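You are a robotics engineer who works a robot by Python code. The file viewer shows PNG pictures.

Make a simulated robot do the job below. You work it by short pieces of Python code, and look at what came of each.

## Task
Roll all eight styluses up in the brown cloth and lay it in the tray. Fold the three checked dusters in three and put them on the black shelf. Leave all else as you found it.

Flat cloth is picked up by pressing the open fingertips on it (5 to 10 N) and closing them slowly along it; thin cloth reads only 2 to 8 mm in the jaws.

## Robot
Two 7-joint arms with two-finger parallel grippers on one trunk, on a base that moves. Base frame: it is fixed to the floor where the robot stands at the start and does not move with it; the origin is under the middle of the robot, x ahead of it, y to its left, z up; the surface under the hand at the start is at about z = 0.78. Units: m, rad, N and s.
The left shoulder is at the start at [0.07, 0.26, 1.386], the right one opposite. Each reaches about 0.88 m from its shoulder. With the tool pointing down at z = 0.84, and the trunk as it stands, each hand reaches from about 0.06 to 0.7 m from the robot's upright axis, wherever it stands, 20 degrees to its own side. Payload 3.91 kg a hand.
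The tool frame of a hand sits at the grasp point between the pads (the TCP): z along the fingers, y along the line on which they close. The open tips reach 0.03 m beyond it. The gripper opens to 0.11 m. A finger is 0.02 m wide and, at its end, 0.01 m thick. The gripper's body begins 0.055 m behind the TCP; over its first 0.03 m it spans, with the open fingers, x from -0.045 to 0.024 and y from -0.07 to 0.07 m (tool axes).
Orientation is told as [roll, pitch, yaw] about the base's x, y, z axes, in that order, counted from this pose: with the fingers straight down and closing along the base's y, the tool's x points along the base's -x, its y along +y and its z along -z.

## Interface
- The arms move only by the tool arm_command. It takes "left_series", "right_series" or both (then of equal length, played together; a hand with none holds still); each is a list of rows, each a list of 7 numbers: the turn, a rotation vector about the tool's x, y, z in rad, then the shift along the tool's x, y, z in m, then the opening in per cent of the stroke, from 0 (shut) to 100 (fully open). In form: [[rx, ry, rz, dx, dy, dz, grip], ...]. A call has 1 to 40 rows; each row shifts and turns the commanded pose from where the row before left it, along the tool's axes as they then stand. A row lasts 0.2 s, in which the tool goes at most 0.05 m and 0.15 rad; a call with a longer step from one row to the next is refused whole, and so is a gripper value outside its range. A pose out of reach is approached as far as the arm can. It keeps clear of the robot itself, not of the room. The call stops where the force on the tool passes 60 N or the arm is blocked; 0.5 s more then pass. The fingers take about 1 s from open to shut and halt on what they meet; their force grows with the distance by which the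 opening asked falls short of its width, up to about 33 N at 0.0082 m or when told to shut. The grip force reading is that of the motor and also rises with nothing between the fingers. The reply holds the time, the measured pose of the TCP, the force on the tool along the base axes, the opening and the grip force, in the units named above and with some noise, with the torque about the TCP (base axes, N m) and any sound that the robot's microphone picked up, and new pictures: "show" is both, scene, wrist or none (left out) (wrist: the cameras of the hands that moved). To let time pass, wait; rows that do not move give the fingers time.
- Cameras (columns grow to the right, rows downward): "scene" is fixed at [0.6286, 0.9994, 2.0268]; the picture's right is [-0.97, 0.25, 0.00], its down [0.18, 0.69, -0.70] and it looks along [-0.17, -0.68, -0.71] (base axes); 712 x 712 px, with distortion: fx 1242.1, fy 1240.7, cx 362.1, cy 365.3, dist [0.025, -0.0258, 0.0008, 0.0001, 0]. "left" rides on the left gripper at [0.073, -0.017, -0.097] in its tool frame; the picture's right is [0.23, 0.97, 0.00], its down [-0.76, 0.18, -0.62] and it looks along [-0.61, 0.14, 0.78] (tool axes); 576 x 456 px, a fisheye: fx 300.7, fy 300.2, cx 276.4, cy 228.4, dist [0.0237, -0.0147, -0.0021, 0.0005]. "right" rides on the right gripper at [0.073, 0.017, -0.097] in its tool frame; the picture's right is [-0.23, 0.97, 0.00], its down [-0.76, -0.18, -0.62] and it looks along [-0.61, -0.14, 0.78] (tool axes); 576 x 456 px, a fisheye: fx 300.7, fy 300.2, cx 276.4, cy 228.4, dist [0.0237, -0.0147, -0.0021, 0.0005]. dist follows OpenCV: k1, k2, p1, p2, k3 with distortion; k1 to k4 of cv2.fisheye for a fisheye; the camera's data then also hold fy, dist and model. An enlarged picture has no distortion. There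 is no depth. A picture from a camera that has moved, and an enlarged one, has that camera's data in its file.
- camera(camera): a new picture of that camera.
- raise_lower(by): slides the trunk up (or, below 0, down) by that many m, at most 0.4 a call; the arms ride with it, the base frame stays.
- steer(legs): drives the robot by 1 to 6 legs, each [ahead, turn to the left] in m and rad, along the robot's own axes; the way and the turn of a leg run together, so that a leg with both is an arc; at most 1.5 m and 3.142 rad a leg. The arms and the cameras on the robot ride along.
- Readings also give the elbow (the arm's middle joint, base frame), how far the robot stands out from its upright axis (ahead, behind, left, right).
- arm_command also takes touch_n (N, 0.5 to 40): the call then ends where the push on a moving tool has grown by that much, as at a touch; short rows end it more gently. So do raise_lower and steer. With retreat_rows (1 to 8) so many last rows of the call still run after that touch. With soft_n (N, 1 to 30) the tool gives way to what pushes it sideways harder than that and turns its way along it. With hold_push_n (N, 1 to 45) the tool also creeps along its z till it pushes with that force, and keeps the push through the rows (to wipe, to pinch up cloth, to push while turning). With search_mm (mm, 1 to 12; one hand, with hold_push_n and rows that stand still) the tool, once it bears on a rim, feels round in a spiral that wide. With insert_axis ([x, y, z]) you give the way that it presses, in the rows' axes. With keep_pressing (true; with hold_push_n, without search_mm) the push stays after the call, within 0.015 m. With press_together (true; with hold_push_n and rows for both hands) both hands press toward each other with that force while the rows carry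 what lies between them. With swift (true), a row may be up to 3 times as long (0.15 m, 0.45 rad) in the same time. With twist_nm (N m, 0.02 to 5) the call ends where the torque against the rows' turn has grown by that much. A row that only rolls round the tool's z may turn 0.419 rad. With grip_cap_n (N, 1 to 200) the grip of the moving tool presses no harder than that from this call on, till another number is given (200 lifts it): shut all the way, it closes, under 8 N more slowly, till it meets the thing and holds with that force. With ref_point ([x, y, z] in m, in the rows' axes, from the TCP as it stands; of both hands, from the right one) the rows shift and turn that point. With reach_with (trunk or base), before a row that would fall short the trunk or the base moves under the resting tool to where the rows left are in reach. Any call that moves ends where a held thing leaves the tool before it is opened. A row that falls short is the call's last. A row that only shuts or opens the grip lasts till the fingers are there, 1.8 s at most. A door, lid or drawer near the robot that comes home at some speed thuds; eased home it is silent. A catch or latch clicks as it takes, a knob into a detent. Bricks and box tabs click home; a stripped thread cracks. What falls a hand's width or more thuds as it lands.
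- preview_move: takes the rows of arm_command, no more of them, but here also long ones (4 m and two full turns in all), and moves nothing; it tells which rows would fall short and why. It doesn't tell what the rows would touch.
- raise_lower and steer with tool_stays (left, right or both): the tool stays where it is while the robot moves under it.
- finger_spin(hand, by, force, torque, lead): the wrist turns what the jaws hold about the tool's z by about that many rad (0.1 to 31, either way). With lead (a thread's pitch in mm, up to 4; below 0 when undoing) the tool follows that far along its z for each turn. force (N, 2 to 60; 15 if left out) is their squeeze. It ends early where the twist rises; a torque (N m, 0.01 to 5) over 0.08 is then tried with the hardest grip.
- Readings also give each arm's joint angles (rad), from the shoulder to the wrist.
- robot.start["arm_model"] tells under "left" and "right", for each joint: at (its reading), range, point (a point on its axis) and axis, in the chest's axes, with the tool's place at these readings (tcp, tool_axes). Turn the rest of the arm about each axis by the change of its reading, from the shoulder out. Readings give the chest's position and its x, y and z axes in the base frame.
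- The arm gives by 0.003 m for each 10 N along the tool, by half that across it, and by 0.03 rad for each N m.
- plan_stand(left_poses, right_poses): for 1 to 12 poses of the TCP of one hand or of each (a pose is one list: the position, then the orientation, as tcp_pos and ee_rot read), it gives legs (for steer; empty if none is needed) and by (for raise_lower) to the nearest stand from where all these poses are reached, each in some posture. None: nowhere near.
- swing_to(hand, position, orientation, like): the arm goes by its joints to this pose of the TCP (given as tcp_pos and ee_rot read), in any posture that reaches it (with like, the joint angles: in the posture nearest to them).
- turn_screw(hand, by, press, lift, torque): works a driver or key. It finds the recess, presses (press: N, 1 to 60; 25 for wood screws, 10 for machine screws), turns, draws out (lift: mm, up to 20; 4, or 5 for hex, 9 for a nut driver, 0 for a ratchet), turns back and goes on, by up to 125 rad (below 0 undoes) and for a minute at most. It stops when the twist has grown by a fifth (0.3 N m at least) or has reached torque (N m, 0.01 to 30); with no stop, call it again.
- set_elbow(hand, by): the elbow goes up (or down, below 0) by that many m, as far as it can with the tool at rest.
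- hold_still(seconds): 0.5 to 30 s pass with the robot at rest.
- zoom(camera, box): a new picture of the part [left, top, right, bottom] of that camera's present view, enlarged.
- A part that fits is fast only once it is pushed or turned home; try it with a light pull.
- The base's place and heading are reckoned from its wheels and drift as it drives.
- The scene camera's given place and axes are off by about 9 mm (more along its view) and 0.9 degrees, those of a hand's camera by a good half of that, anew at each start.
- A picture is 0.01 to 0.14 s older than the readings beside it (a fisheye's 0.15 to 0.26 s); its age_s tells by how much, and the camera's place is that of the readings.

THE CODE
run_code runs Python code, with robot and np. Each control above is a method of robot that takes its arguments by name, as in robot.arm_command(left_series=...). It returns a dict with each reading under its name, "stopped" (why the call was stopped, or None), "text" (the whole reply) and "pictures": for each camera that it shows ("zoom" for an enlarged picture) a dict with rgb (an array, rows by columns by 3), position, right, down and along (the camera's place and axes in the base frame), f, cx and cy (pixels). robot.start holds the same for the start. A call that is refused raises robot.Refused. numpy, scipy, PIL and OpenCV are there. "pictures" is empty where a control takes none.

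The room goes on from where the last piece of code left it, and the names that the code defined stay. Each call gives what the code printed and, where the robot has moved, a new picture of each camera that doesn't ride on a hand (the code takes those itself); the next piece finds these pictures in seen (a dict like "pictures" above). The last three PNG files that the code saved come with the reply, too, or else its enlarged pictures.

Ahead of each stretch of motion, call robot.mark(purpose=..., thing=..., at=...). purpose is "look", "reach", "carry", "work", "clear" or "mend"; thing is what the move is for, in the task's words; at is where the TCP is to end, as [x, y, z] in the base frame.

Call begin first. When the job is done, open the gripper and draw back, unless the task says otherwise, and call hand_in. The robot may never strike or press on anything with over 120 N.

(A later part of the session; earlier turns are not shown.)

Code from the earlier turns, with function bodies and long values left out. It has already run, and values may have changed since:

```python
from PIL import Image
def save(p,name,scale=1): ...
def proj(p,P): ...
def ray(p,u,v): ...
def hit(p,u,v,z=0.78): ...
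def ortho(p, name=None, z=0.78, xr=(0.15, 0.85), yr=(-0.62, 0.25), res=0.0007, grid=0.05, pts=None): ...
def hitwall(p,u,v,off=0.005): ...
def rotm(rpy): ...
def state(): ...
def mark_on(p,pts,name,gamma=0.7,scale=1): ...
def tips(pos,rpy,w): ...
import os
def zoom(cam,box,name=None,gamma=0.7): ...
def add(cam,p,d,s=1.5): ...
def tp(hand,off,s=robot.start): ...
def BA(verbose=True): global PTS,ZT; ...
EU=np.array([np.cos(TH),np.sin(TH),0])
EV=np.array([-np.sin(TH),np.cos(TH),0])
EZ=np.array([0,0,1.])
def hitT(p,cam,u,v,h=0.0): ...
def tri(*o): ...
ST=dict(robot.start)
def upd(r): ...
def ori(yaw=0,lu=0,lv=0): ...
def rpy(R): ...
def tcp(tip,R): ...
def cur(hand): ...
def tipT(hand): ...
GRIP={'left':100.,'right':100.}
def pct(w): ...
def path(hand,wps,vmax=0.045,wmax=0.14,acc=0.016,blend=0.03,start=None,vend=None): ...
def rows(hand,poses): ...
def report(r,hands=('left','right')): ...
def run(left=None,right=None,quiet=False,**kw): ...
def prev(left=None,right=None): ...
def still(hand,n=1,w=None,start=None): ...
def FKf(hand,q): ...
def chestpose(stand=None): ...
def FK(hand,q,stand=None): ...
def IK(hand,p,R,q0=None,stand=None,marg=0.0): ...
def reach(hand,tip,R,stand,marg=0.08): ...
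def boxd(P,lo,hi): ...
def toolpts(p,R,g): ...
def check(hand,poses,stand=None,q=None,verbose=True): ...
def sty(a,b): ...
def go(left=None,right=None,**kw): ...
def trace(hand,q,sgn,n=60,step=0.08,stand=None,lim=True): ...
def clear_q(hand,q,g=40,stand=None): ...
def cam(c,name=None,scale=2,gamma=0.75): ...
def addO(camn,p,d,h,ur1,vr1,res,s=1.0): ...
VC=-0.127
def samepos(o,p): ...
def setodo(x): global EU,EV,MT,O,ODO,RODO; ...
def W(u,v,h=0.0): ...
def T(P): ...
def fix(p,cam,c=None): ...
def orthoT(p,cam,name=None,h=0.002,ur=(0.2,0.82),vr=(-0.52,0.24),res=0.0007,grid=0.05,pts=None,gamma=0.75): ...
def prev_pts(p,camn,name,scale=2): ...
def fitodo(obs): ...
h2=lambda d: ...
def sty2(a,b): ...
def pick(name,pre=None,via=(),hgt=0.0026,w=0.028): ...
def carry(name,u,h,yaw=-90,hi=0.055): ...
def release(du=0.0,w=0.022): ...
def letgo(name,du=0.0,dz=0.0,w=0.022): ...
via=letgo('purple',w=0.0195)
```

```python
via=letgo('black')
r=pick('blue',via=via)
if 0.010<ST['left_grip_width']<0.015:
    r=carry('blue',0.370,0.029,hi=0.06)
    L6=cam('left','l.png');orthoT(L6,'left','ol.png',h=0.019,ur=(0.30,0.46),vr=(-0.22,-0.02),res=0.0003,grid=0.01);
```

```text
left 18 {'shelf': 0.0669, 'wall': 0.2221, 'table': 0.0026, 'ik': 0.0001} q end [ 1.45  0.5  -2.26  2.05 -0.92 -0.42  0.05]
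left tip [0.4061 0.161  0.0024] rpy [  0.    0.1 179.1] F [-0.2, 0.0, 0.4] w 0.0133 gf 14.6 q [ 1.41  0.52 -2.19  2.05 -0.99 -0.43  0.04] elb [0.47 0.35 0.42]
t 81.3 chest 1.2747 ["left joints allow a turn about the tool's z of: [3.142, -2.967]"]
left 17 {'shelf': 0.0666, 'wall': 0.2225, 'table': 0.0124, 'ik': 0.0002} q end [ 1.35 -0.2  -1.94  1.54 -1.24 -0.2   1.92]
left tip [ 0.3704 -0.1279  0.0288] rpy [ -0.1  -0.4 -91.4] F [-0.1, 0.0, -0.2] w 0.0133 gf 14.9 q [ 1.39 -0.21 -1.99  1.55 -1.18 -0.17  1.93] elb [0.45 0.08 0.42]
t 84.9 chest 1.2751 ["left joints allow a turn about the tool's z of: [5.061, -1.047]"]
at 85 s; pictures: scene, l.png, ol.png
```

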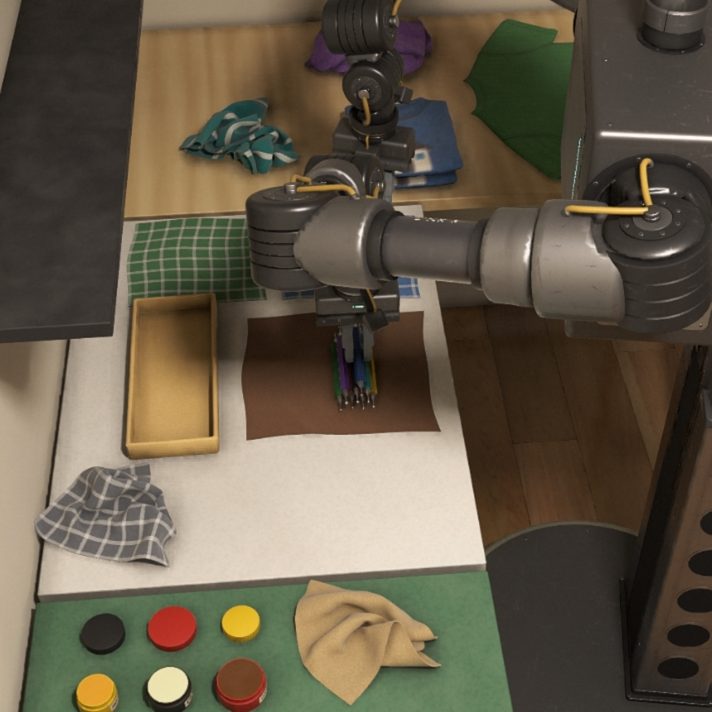

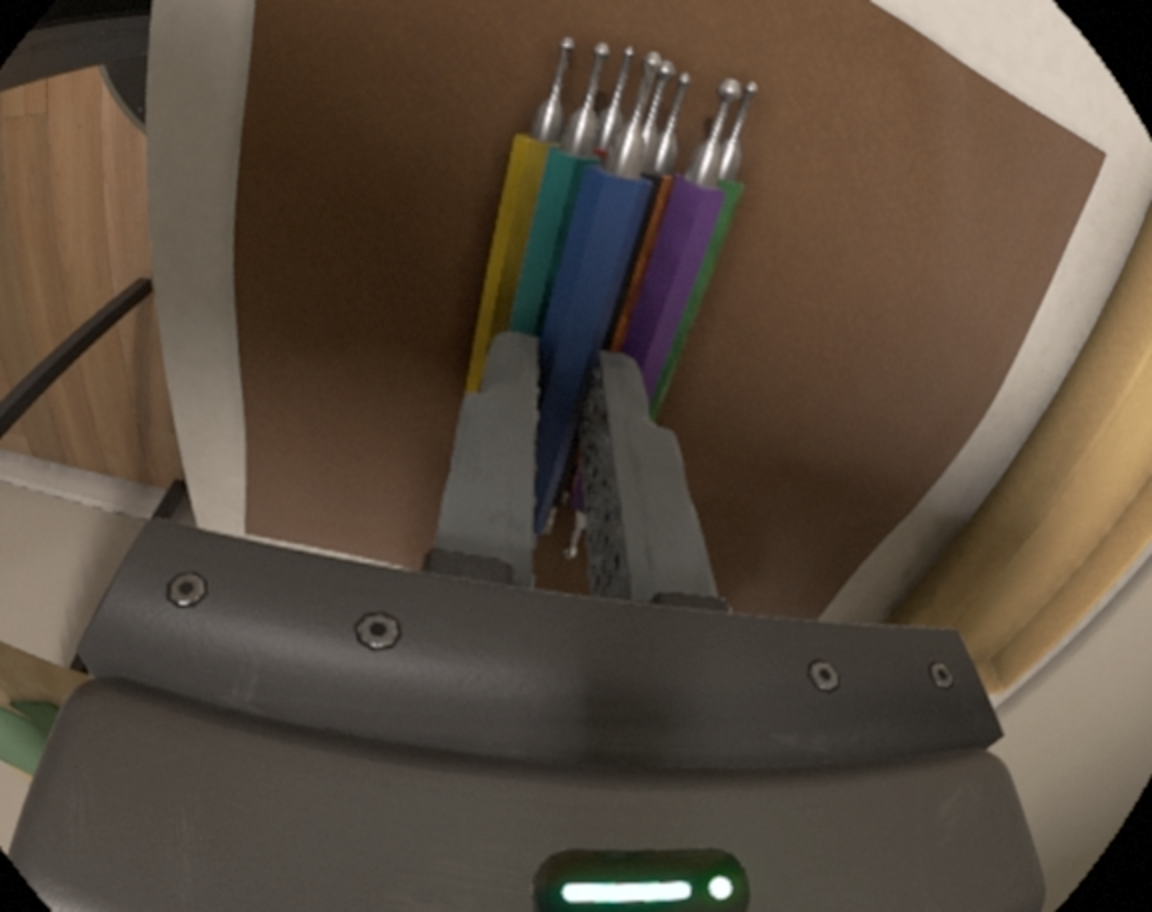

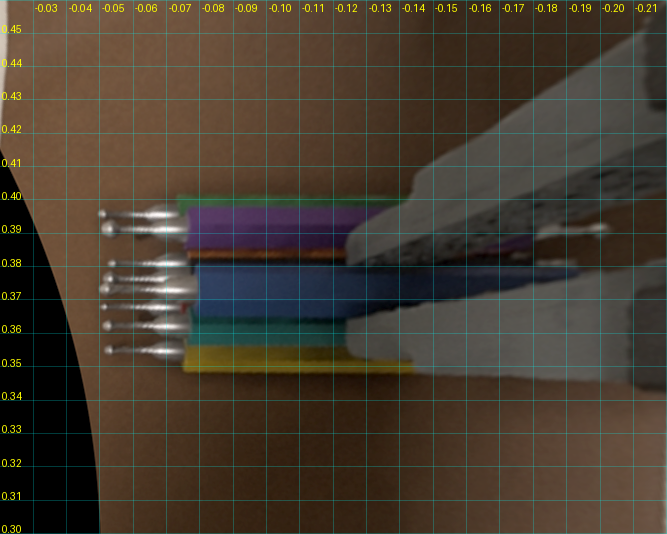

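```python
via=letgo('blue',du=-0.0008,dz=-0.0012,w=0.02)
VL,VR=-0.047,-0.207
PL=path('left',[((0.369,VC,0.062),None,None),((0.288,VL,0.055),ori(-90),0.028),((0.288,VL,0.022),ori(-90),0.028)],blend=0.02);PL+=[PL[-1]]*2
PR=path('right',[((0.30,-0.28,0.08),ori(85),0.028),((0.287,VR,0.05),ori(90),0.028),((0.287,VR,0.022),ori(90),0.028)],blend=0.03,vmax=0.03)
PR=still('right',2)+PR
check('left',PL);check('right',PR);prev(PL,PR);
```

```text
left 10 {'shelf': 0.0995, 'wall': 0.2565, 'table': 0.022, 'ik': 0.0001} q end [ 1.32 -0.14 -2.04  1.97 -1.26 -0.39  2.27]
right 11 {'shelf': 0.1951, 'wall': 0.352, 'table': 0.022, 'ik': 0.0002} q end [ 1.32  0.32 -2.05  2.19 -1.25 -0.51  1.68]
11 rows: every row is in reach
at 86 s; pictures: scene
```

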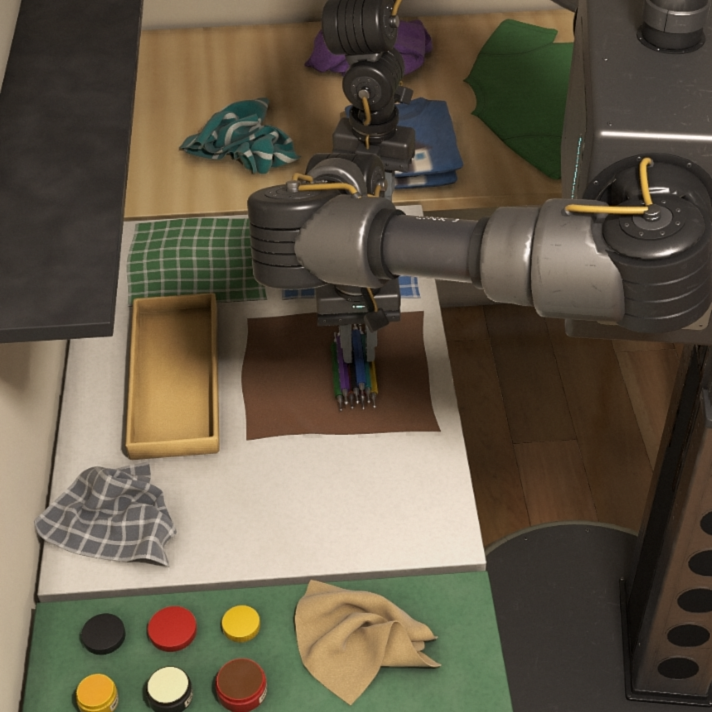

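```python
robot.mark(purpose='reach',thing='brown cloth',at=[float(x) for x in tcp((0.288,VL,0.0016),ori(-90))])
PR+=[PR[-1]]
r=go(PL,PR)
L7=cam('left','l.png');R12=cam('right','r.png')
a=orthoT(L7,'left','ol.png',h=0.0015,ur=(0.22,0.44),vr=(-0.14,0.04),res=0.0004,grid=0.01);b=orthoT(R12,'right','or.png',h=0.0015,ur=(0.22,0.44),vr=(-0.30,-0.12),res=0.0004,grid=0.01)
def join(fs,name):
    I=[Image.open(f) for f in fs];c=Image.new('RGB',(sum(i.width for i in I),max(i.height for i in I)));x=0
    for i in I: c.paste(i,(x,0));x+=i.width
    for f in fs: os.remove(f)
    c.save(name)
join(['ol.png','or.png'],'o.png')
```

```text
left tip [ 0.2884 -0.0465  0.0221] rpy [  0.2  -0.4 -91.2] F [0.1, 0.1, -0.1] w 0.0283 gf 0.0 q [ 1.37 -0.16 -2.09  1.98 -1.19 -0.38  2.29] elb [0.45 0.1  0.4 ]
right tip [ 0.2869 -0.2062  0.0221] rpy [ 0.   0.  88.7] F [0.0, -0.1, -0.1] w 0.0281 gf 0.0 q [ 1.36  0.3  -2.1   2.2  -1.19 -0.51  1.68] elb [ 0.36 -0.41  0.4 ]
t 88.4 chest 1.2747 ["left joints allow a turn about the tool's z of: [5.411, -0.698]", "right joints allow a turn about the tool's z of: [1.222, -4.712]"]
at 88 s; pictures: scene, l.png, r.png, o.png
```

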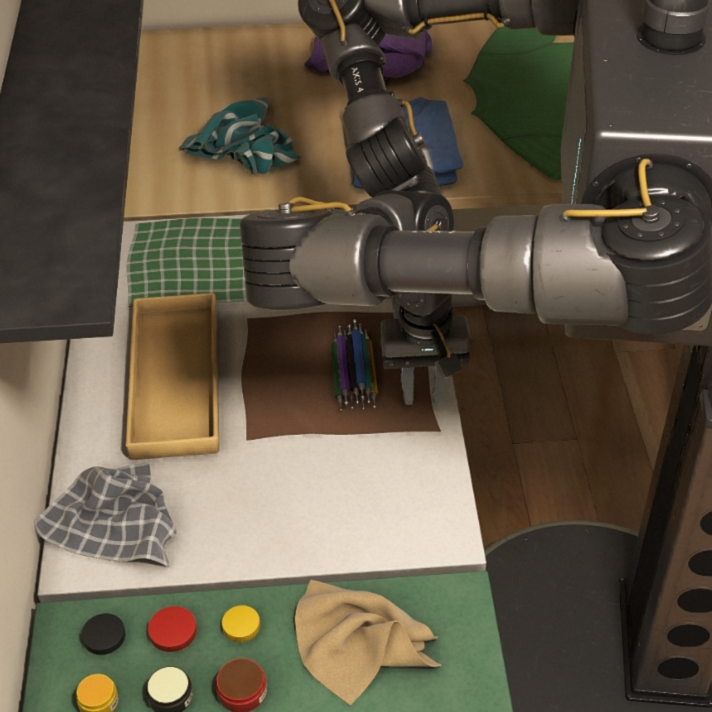

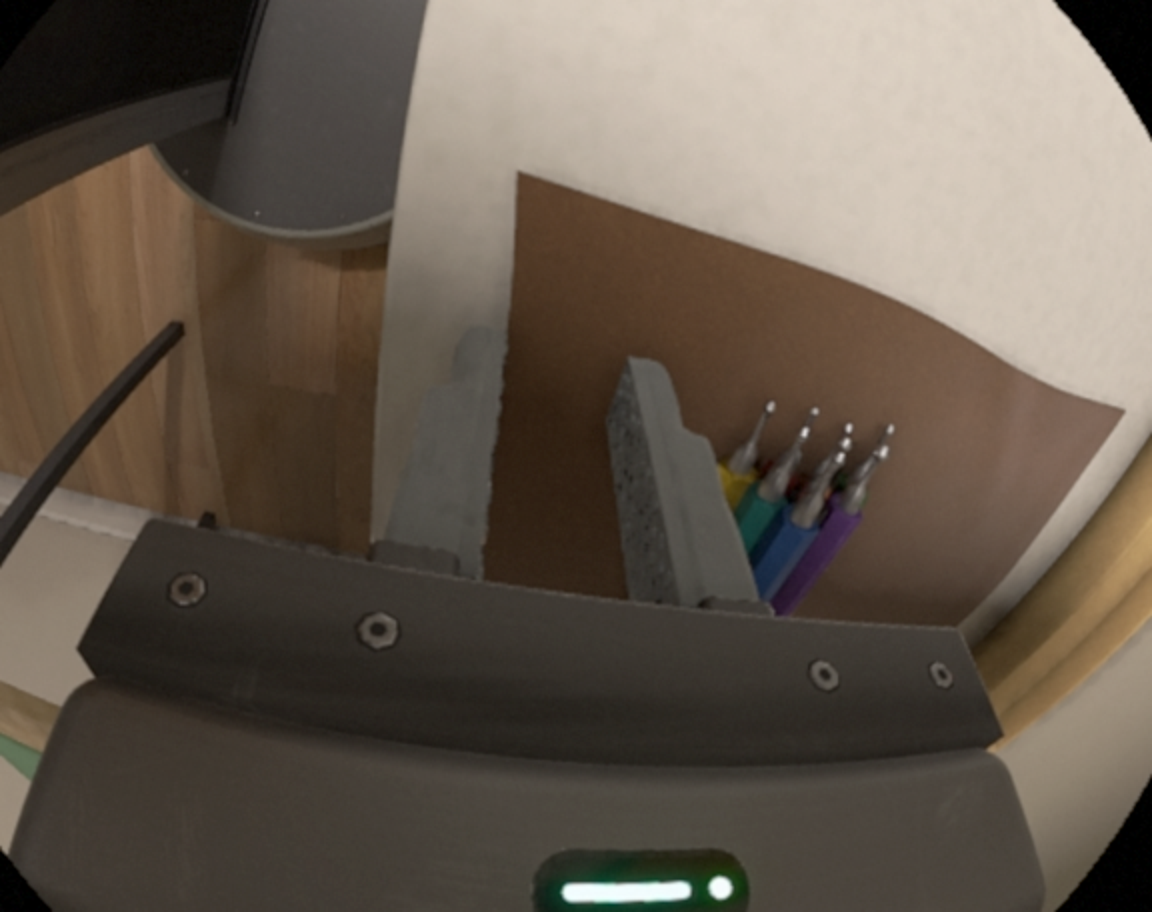

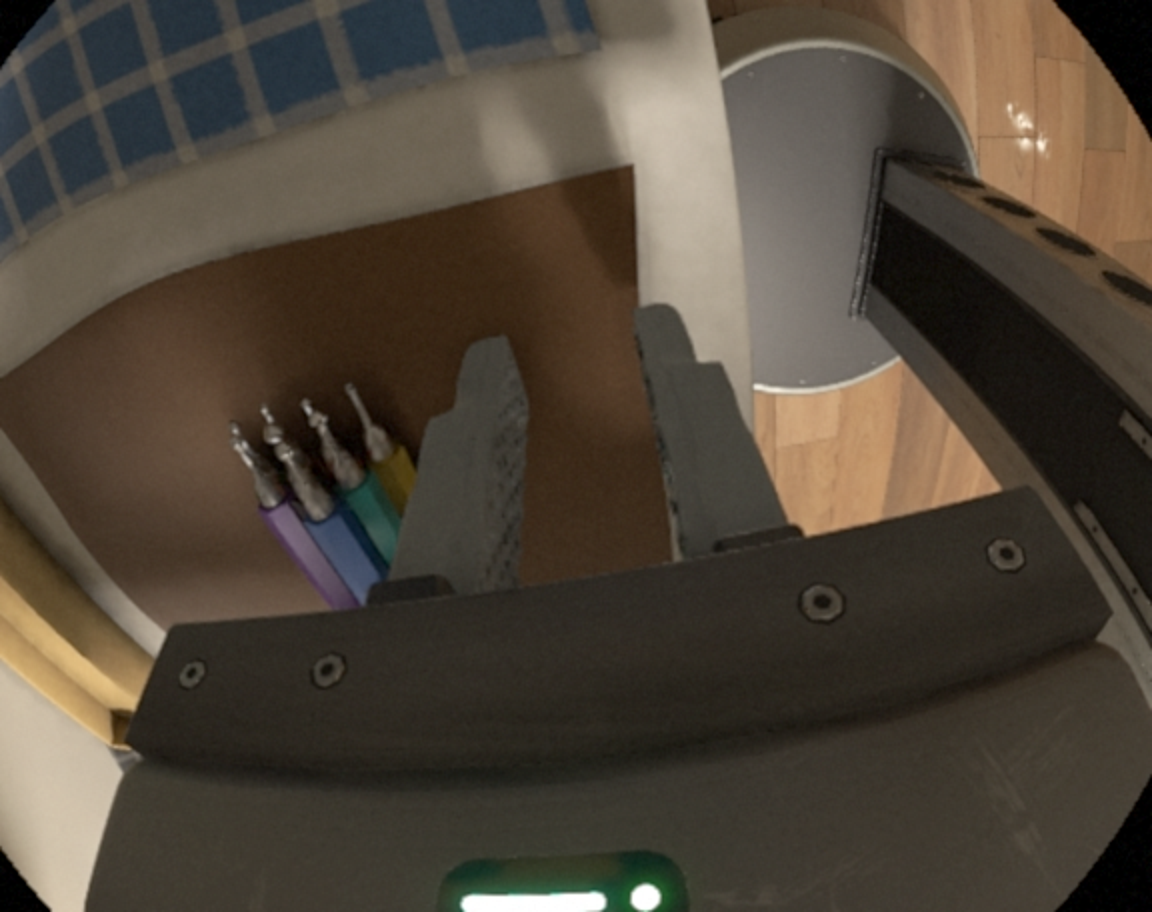

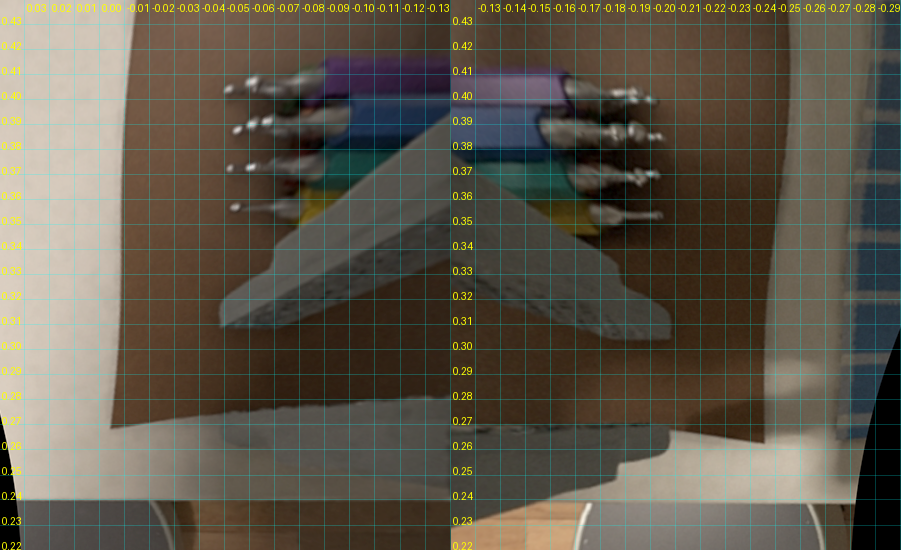

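```python
def pinch(hands,shift,w0=0.028,F=7,steps=6,settle=4,**kw):
    """shift: dict hand -> table vector (du,dv) over the whole closing"""
    ser={}
    for h in hands:
        p,R=cur(h);d=EU*shift[h][0]+EV*shift[h][1]
        P=[(p,R,pct(w0))]*settle+[(p+d*k/steps,R,pct(w0*(1-k/steps))) for k in range(1,steps+1)]
        P+=[P[-1]]*3;ser[h]=P
    return run(ser.get('left'),ser.get('right'),hold_push_n=F,grip_cap_n=200,**kw)
PL=path('left',[((0.293,VL,0.003),ori(-90),0.028)],vmax=0.012);PR=path('right',[((0.2885,VR,0.003),ori(90),0.028)],vmax=0.012)
r=go(PL,PR)
robot.mark(purpose='work',thing='brown cloth',at=[float(x) for x in tcp((0.306,VL,0.0),ori(-90))])
r=pinch(['left','right'],{'left':(0.012,0),'right':(0.012,0)})
L7=cam('left','l.png');R12=cam('right','r.png')
```

```text
left tip [ 0.2932 -0.0474  0.0028] rpy [  0.2   0.2 -91.2] F [-0.1, 0.1, -0.2] w 0.0283 gf 0.1 q [ 1.33 -0.15 -2.11  1.91 -1.17 -0.39  2.23] elb [0.45 0.1  0.39]
right tip [ 0.2886 -0.2078  0.0028] rpy [ 0.1  0.  88.7] F [0.0, -0.1, -0.1] w 0.0281 gf 0.0 q [ 1.31  0.31 -2.11  2.14 -1.16 -0.53  1.61] elb [ 0.36 -0.42  0.39]
t 89.4 chest 1.2747 ["left joints allow a turn about the tool's z of: [5.236, -0.698]", "right joints allow a turn about the tool's z of: [1.396, -4.712]"]
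left tip [ 0.3038 -0.0473  0.0015] rpy [ -0.2  -0.1 -91.2] F [-1.4, -0.2, 5.8] w 0.0021 gf 33.0 q [ 1.33 -0.13 -2.11  1.89 -1.15 -0.38  2.17] elb [0.45 0.11 0.39]
right tip [ 0.2997 -0.2068  0.0013] rpy [ 0.2  0.  88.9] F [-1.7, 0.2, 9.1] w 0.0042 gf 5.8 q [ 1.32  0.31 -2.1   2.1  -1.15 -0.5   1.57] elb [ 0.36 -0.42  0.39]
t 92.3 chest 1.2747 ["left joints allow a turn about the tool's z of: [5.236, -0.873]", "right joints allow a turn about the tool's z of: [1.396, -4.538]"]
at 92 s; pictures: scene, l.png, r.png
```

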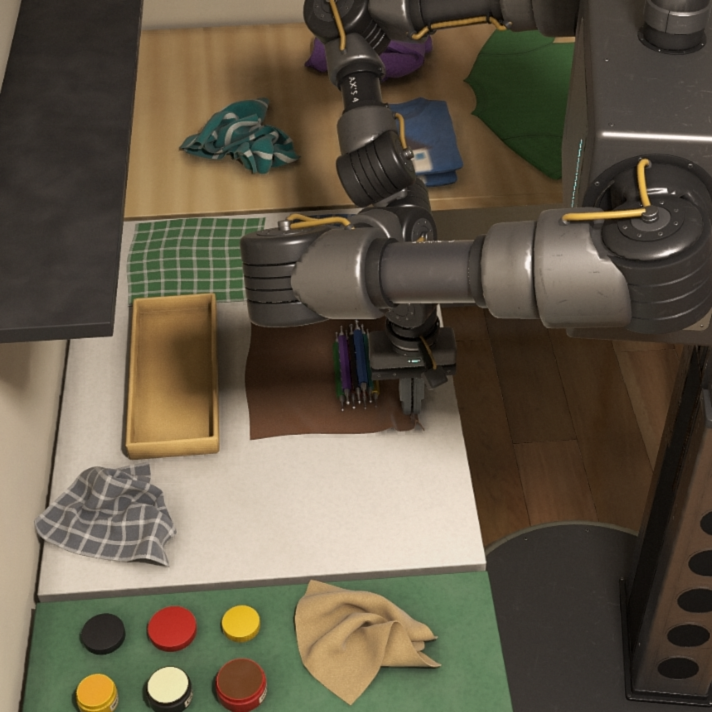

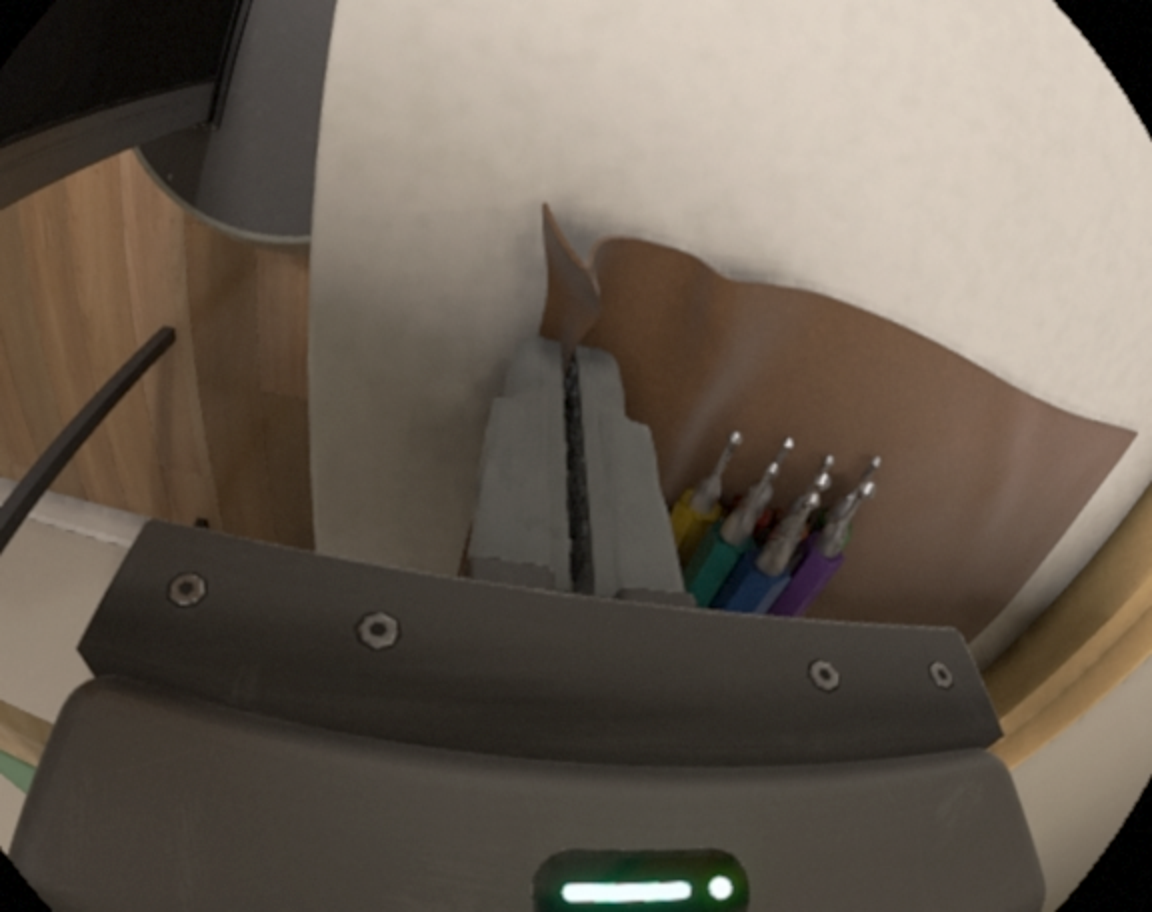

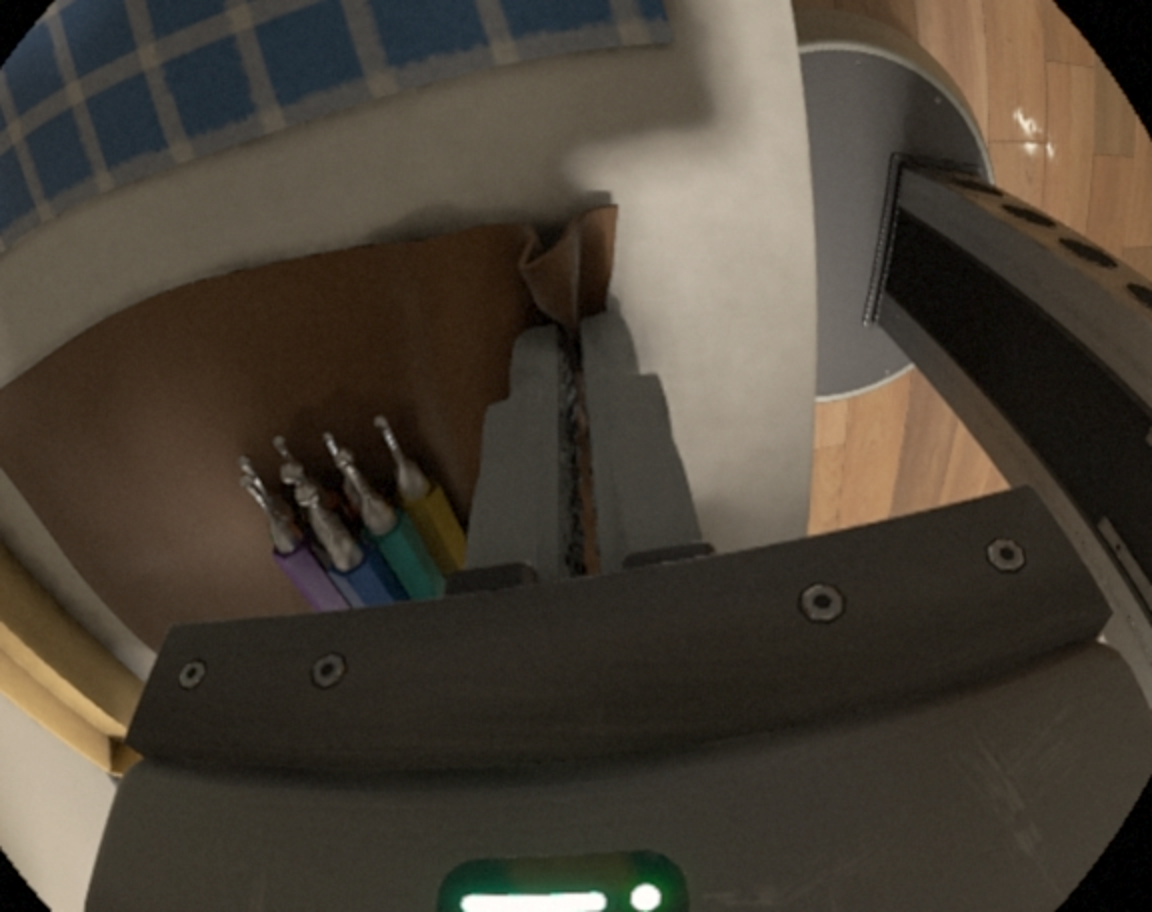

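```python
def both(wps,vl,vr,du=(0,0),**kw):
    """wps: (u,h,lean,opening); same path for the two hands at v=vl and v=vr"""
    out=[]
    for hand,v,yaw,d in (('left',vl,-90,du[0]),('right',vr,90,du[1])):
        out.append(path(hand,[((w[0]+d,v,w[1]),ori(yaw,w[2]),w[3]) for w in wps],**kw))
    return out
PL,PR=both([(0.310,0.022,0,0.0),(0.328,0.042,8,0.0),(0.350,0.048,20,0.0),(0.368,0.045,30,0.0)],VL,VR,du=(0.001,-0.001),vmax=0.02,wmax=0.10,acc=0.008,blend=0.012)
PL=still('left',1,0.0)+PL+[PL[-1]];PR=still('right',1,0.0)+PR+[PR[-1]]
check('left',PL);check('right',PR)
robot.mark(purpose='work',thing='brown cloth',at=[float(x) for x in PL[-1][0]])
r=go(PL,PR)
L7=cam('left','l.png');R12=cam('right','r.png');Z=zoom('scene',[280,290,460,470],'z.png')
```

```text
left 12 {'shelf': 0.0786, 'wall': 0.2356, 'table': 0.0015, 'ik': 0.0001} q end [ 1.4   0.03 -2.01  1.45 -1.1   0.4   1.61]
right 12 {'shelf': 0.1105, 'wall': 0.2343, 'table': 0.0013, 'ik': 0.0002} q end [ 1.43  0.16 -2.06  1.46 -1.28  0.39  1.1 ]
left tip [ 0.37   -0.0467  0.0428] rpy [-29.8   0.2 -90.9] F [-0.3, -0.9, -0.3] w 0.0021 gf 32.9 q [ 1.39  0.03 -1.99  1.44 -1.11  0.39  1.6 ] elb [0.48 0.16 0.41]
right tip [ 0.3683 -0.2072  0.0422] rpy [29.8  0.  88.7] F [0.0, -0.2, -0.5] w 0.0021 gf 33.5 q [ 1.45  0.15 -2.11  1.46 -1.23  0.41  1.12] elb [ 0.39 -0.36  0.44]
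t 95.2 chest 1.2762 ["left joints allow a turn about the tool's z of: [4.887, -1.396]", "right joints allow a turn about the tool's z of: [1.92, -4.363]"]
at 95 s; pictures: scene, l.png, r.png, z.png
```

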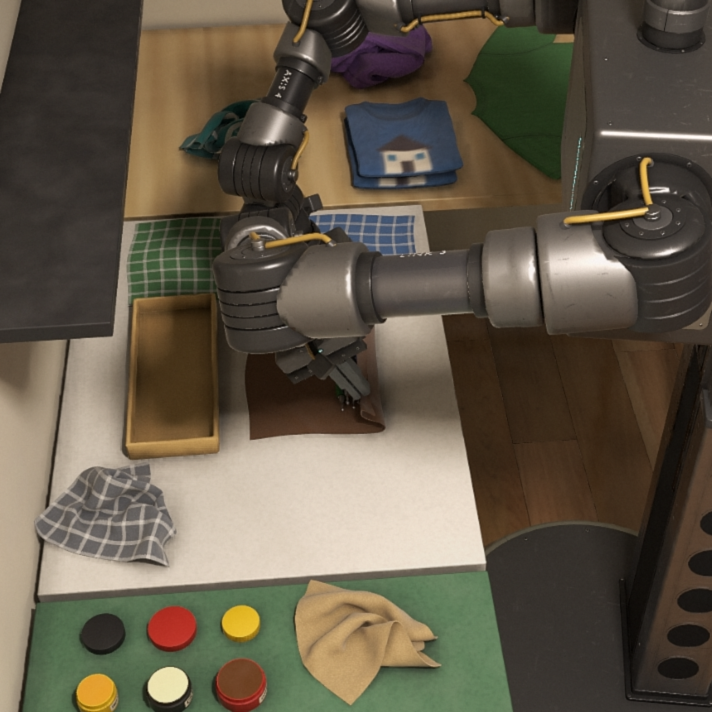

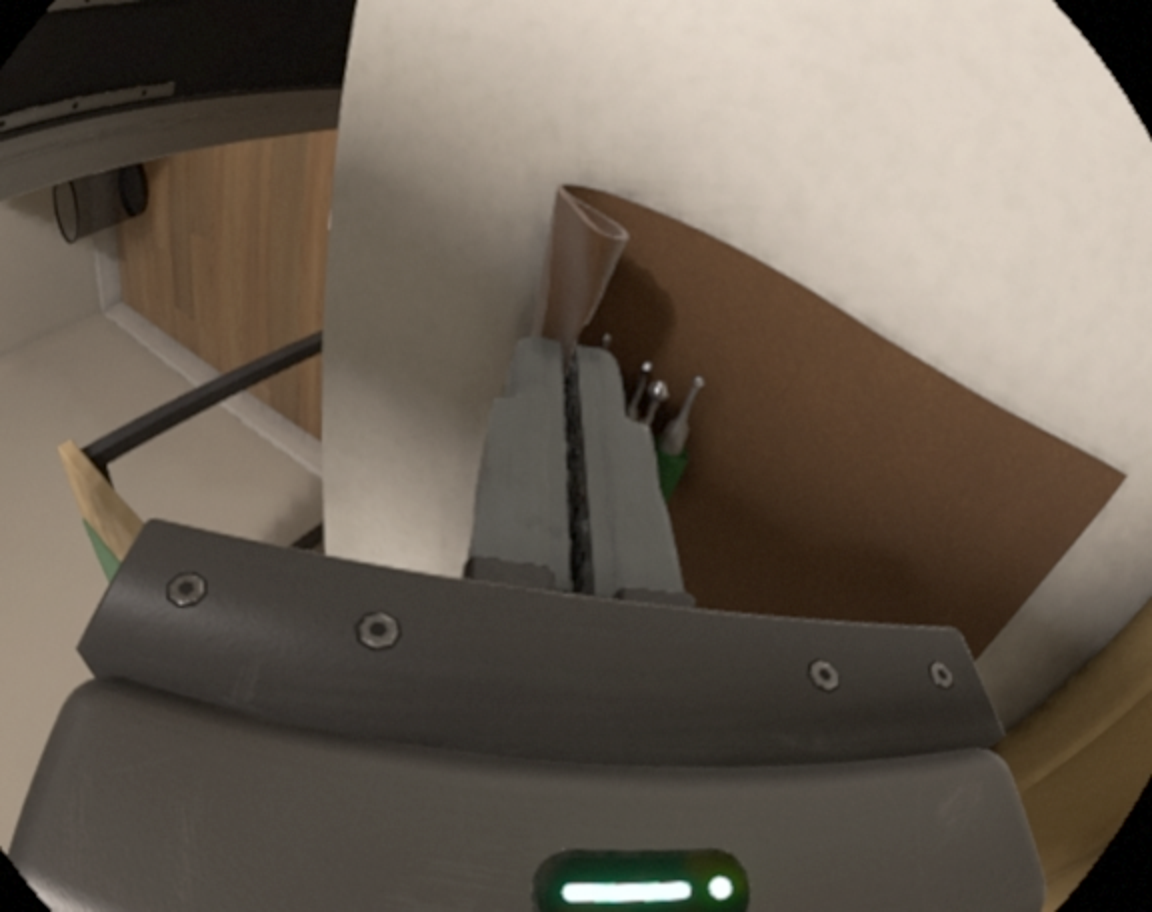

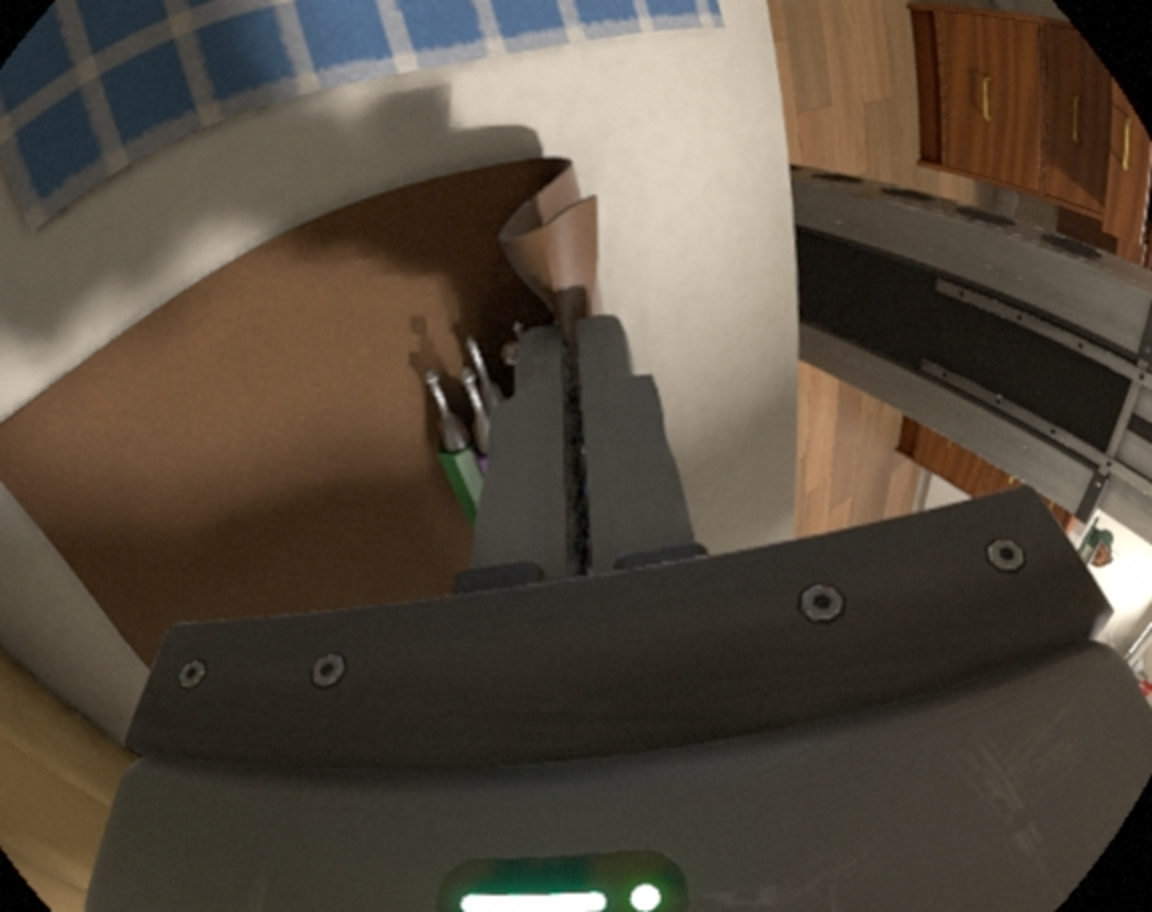

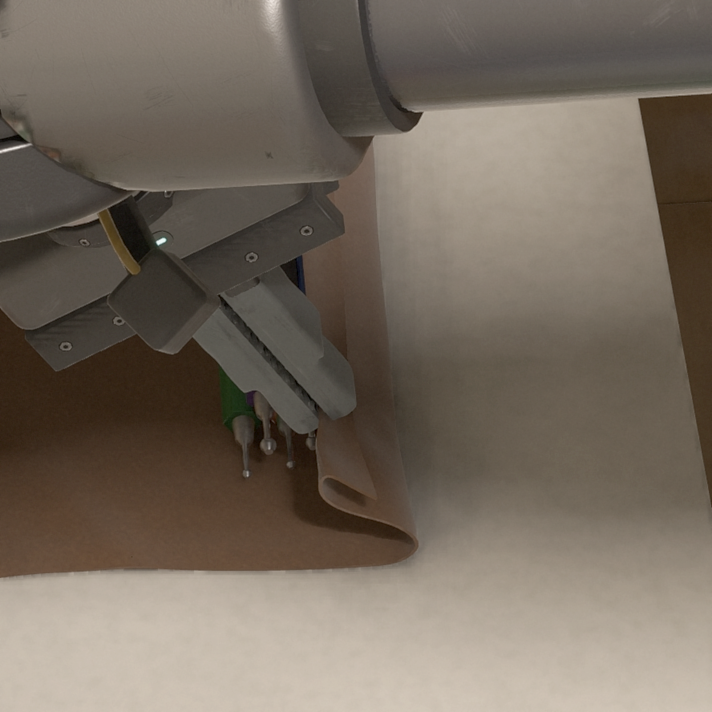

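```python
PL,PR=both([(0.378,0.043,38,0.0),(0.386,0.039,45,0.0)],VL,VR,du=(0.001,-0.001),vmax=0.012,wmax=0.08,acc=0.008,blend=0.01)
PL+=[PL[-1]];PR+=[PR[-1]]
check('left',PL);check('right',PR)
r=go(PL,PR)
L8=cam('left','l.png');R13=cam('right','r.png');Z=zoom('scene',[280,290,460,470],'z.png')
```

```text
left 7 {'shelf': 0.0811, 'wall': 0.1835, 'table': 0.0333, 'ik': 0.0001} q end [ 1.35 -0.11 -2.17  1.   -1.17  0.87  1.28]
right 7 {'shelf': 0.1035, 'wall': 0.1812, 'table': 0.0333, 'ik': 0.0001} q end [ 1.38 -0.14 -2.46  0.88 -1.37  0.97  0.68]
left tip [ 0.387  -0.0473  0.0395] rpy [-45.2  -0.1 -91.3] F [-0.4, -0.5, -0.1] w 0.0021 gf 33.1 q [ 1.35 -0.11 -2.17  1.   -1.18  0.87  1.28] elb [0.46 0.11 0.4 ]
right tip [ 0.3849 -0.2071  0.0396] rpy [44.9  0.  89. ] F [-0.5, -0.6, -0.7] w 0.0021 gf 32.9 q [ 1.41 -0.14 -2.48  0.94 -1.3   0.99  0.75] elb [ 0.4  -0.26  0.41]
t 97.1 chest 1.2748 ["left joints allow a turn about the tool's z of: [4.712, 0.0]", "right joints allow a turn about the tool's z of: [0.175, -3.84]"]
at 98 s; pictures: scene, l.png, r.png, z.png
```

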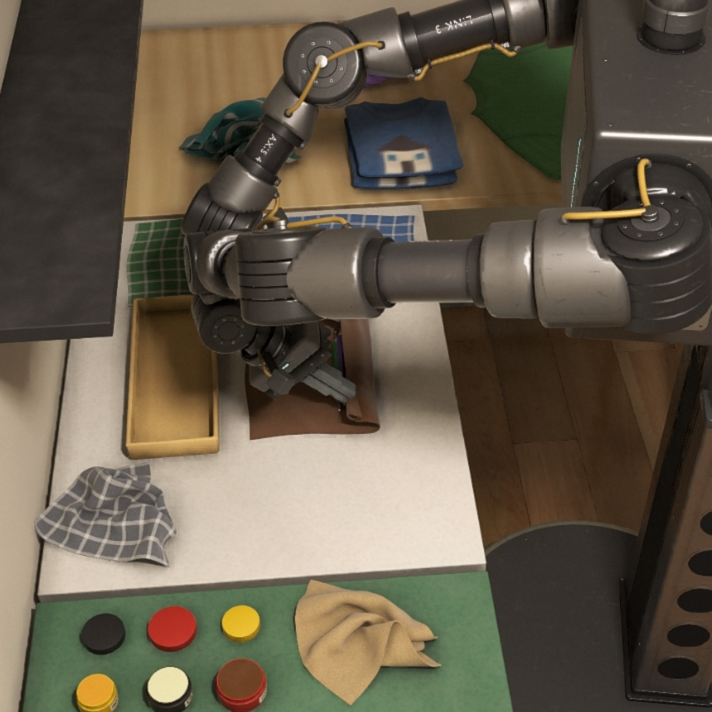

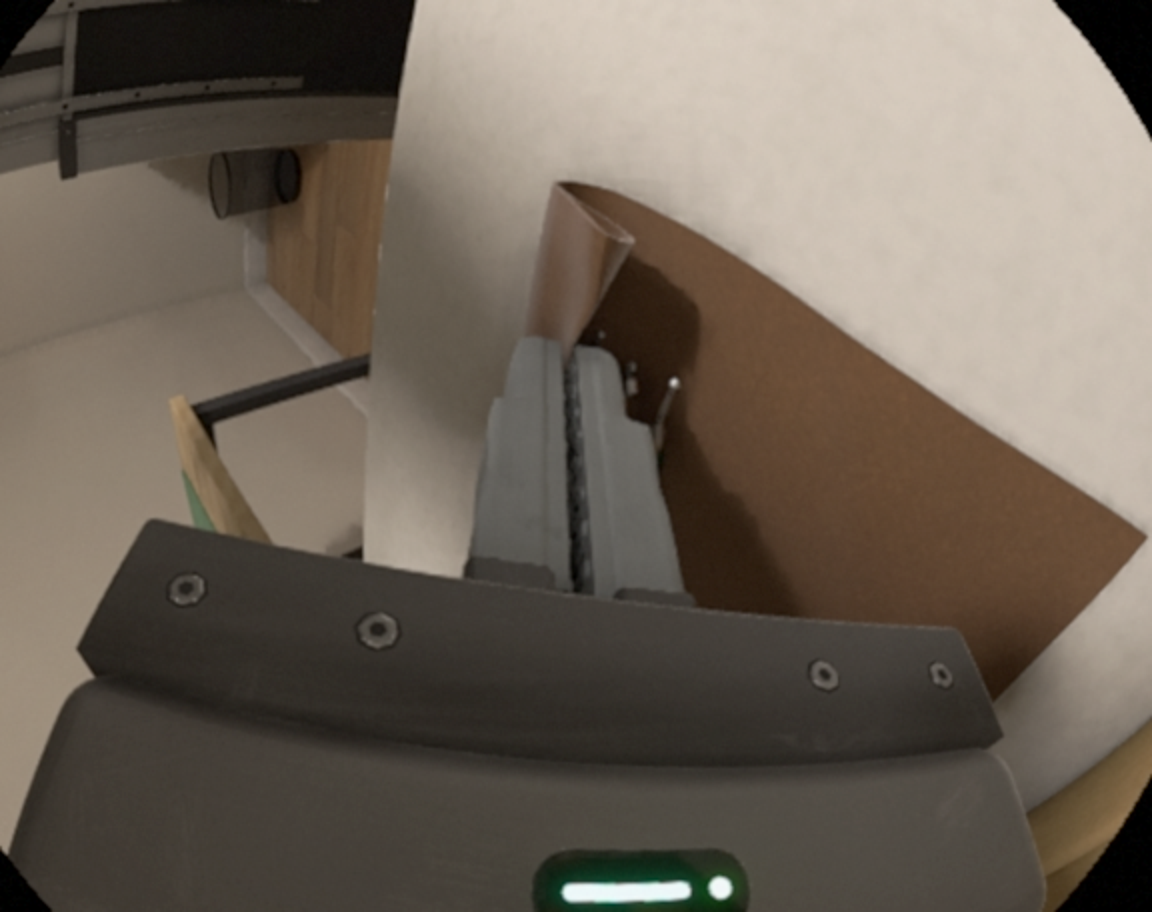

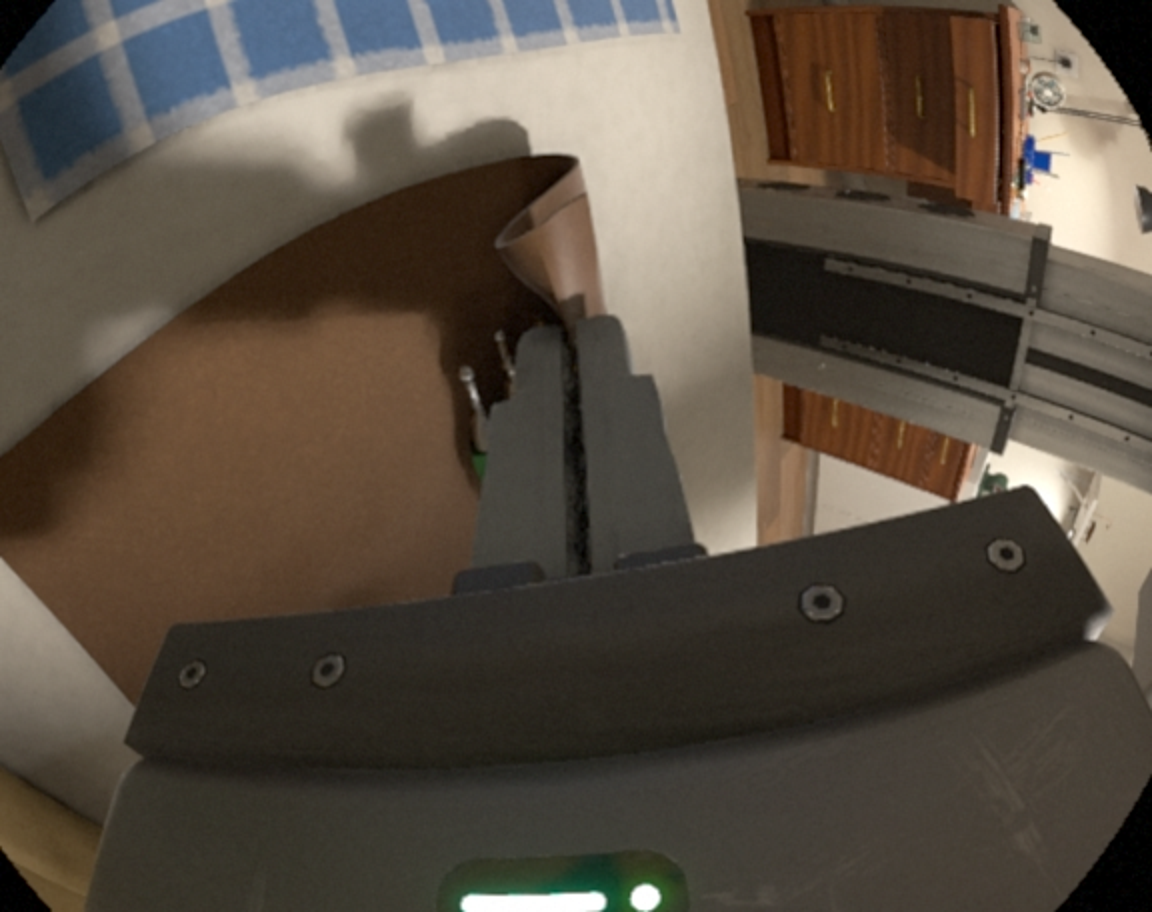

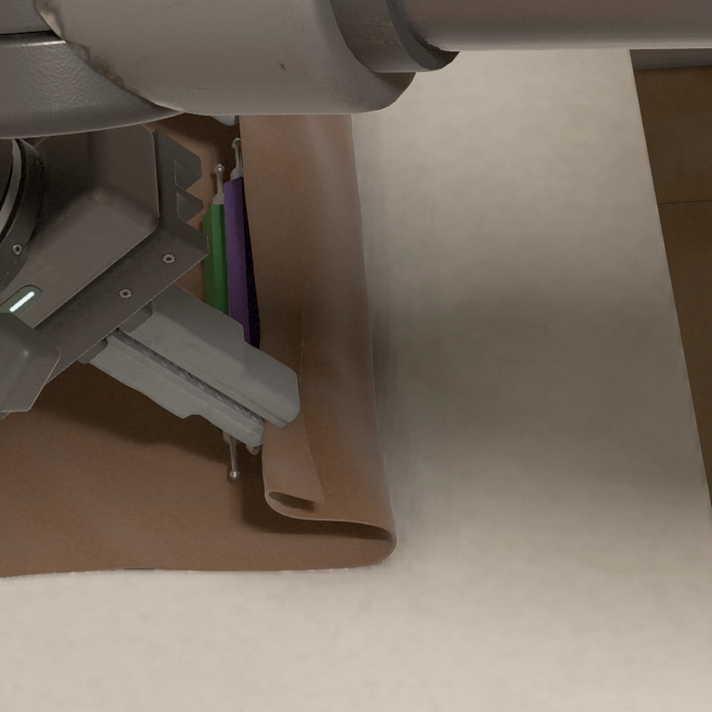

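```python
ser={}
for h in('left','right'):
    p,R=cur(h);d=(-EU+EZ)/np.sqrt(2)
    ser[h]=[(p+d*w_*0.4,R,pct(w_)) for w_ in (0.009,0.018,0.028)];ser[h]+=[ser[h][-1]]*2
robot.mark(purpose='clear',thing='brown cloth',at=[float(x) for x in ser['left'][-1][0]])
r=go(ser['left'],ser['right'])
L8=cam('left','l.png');R13=cam('right','r.png');Z=zoom('scene',[280,290,460,470],'z.png')
```

```text
left tip [ 0.3794 -0.0474  0.0471] rpy [-45.1   0.  -91.2] F [0.0, 0.0, -0.1] w 0.0281 gf 0.0 q [ 1.36 -0.08 -2.12  1.07 -1.19  0.83  1.32] elb [0.46 0.13 0.4 ]
right tip [ 0.3766 -0.2077  0.0467] rpy [44.9  0.1 89. ] F [-0.5, -1.0, -0.6] w 0.0281 gf 0.2 q [ 1.43 -0.09 -2.41  1.03 -1.31  0.92  0.8 ] elb [ 0.4  -0.28  0.42]
t 98.6 chest 1.2748 ["left joints allow a turn about the tool's z of: [4.712, -0.349]", "right joints allow a turn about the tool's z of: [2.269, -4.014]"]
at 99 s; pictures: scene, l.png, r.png, z.png
```

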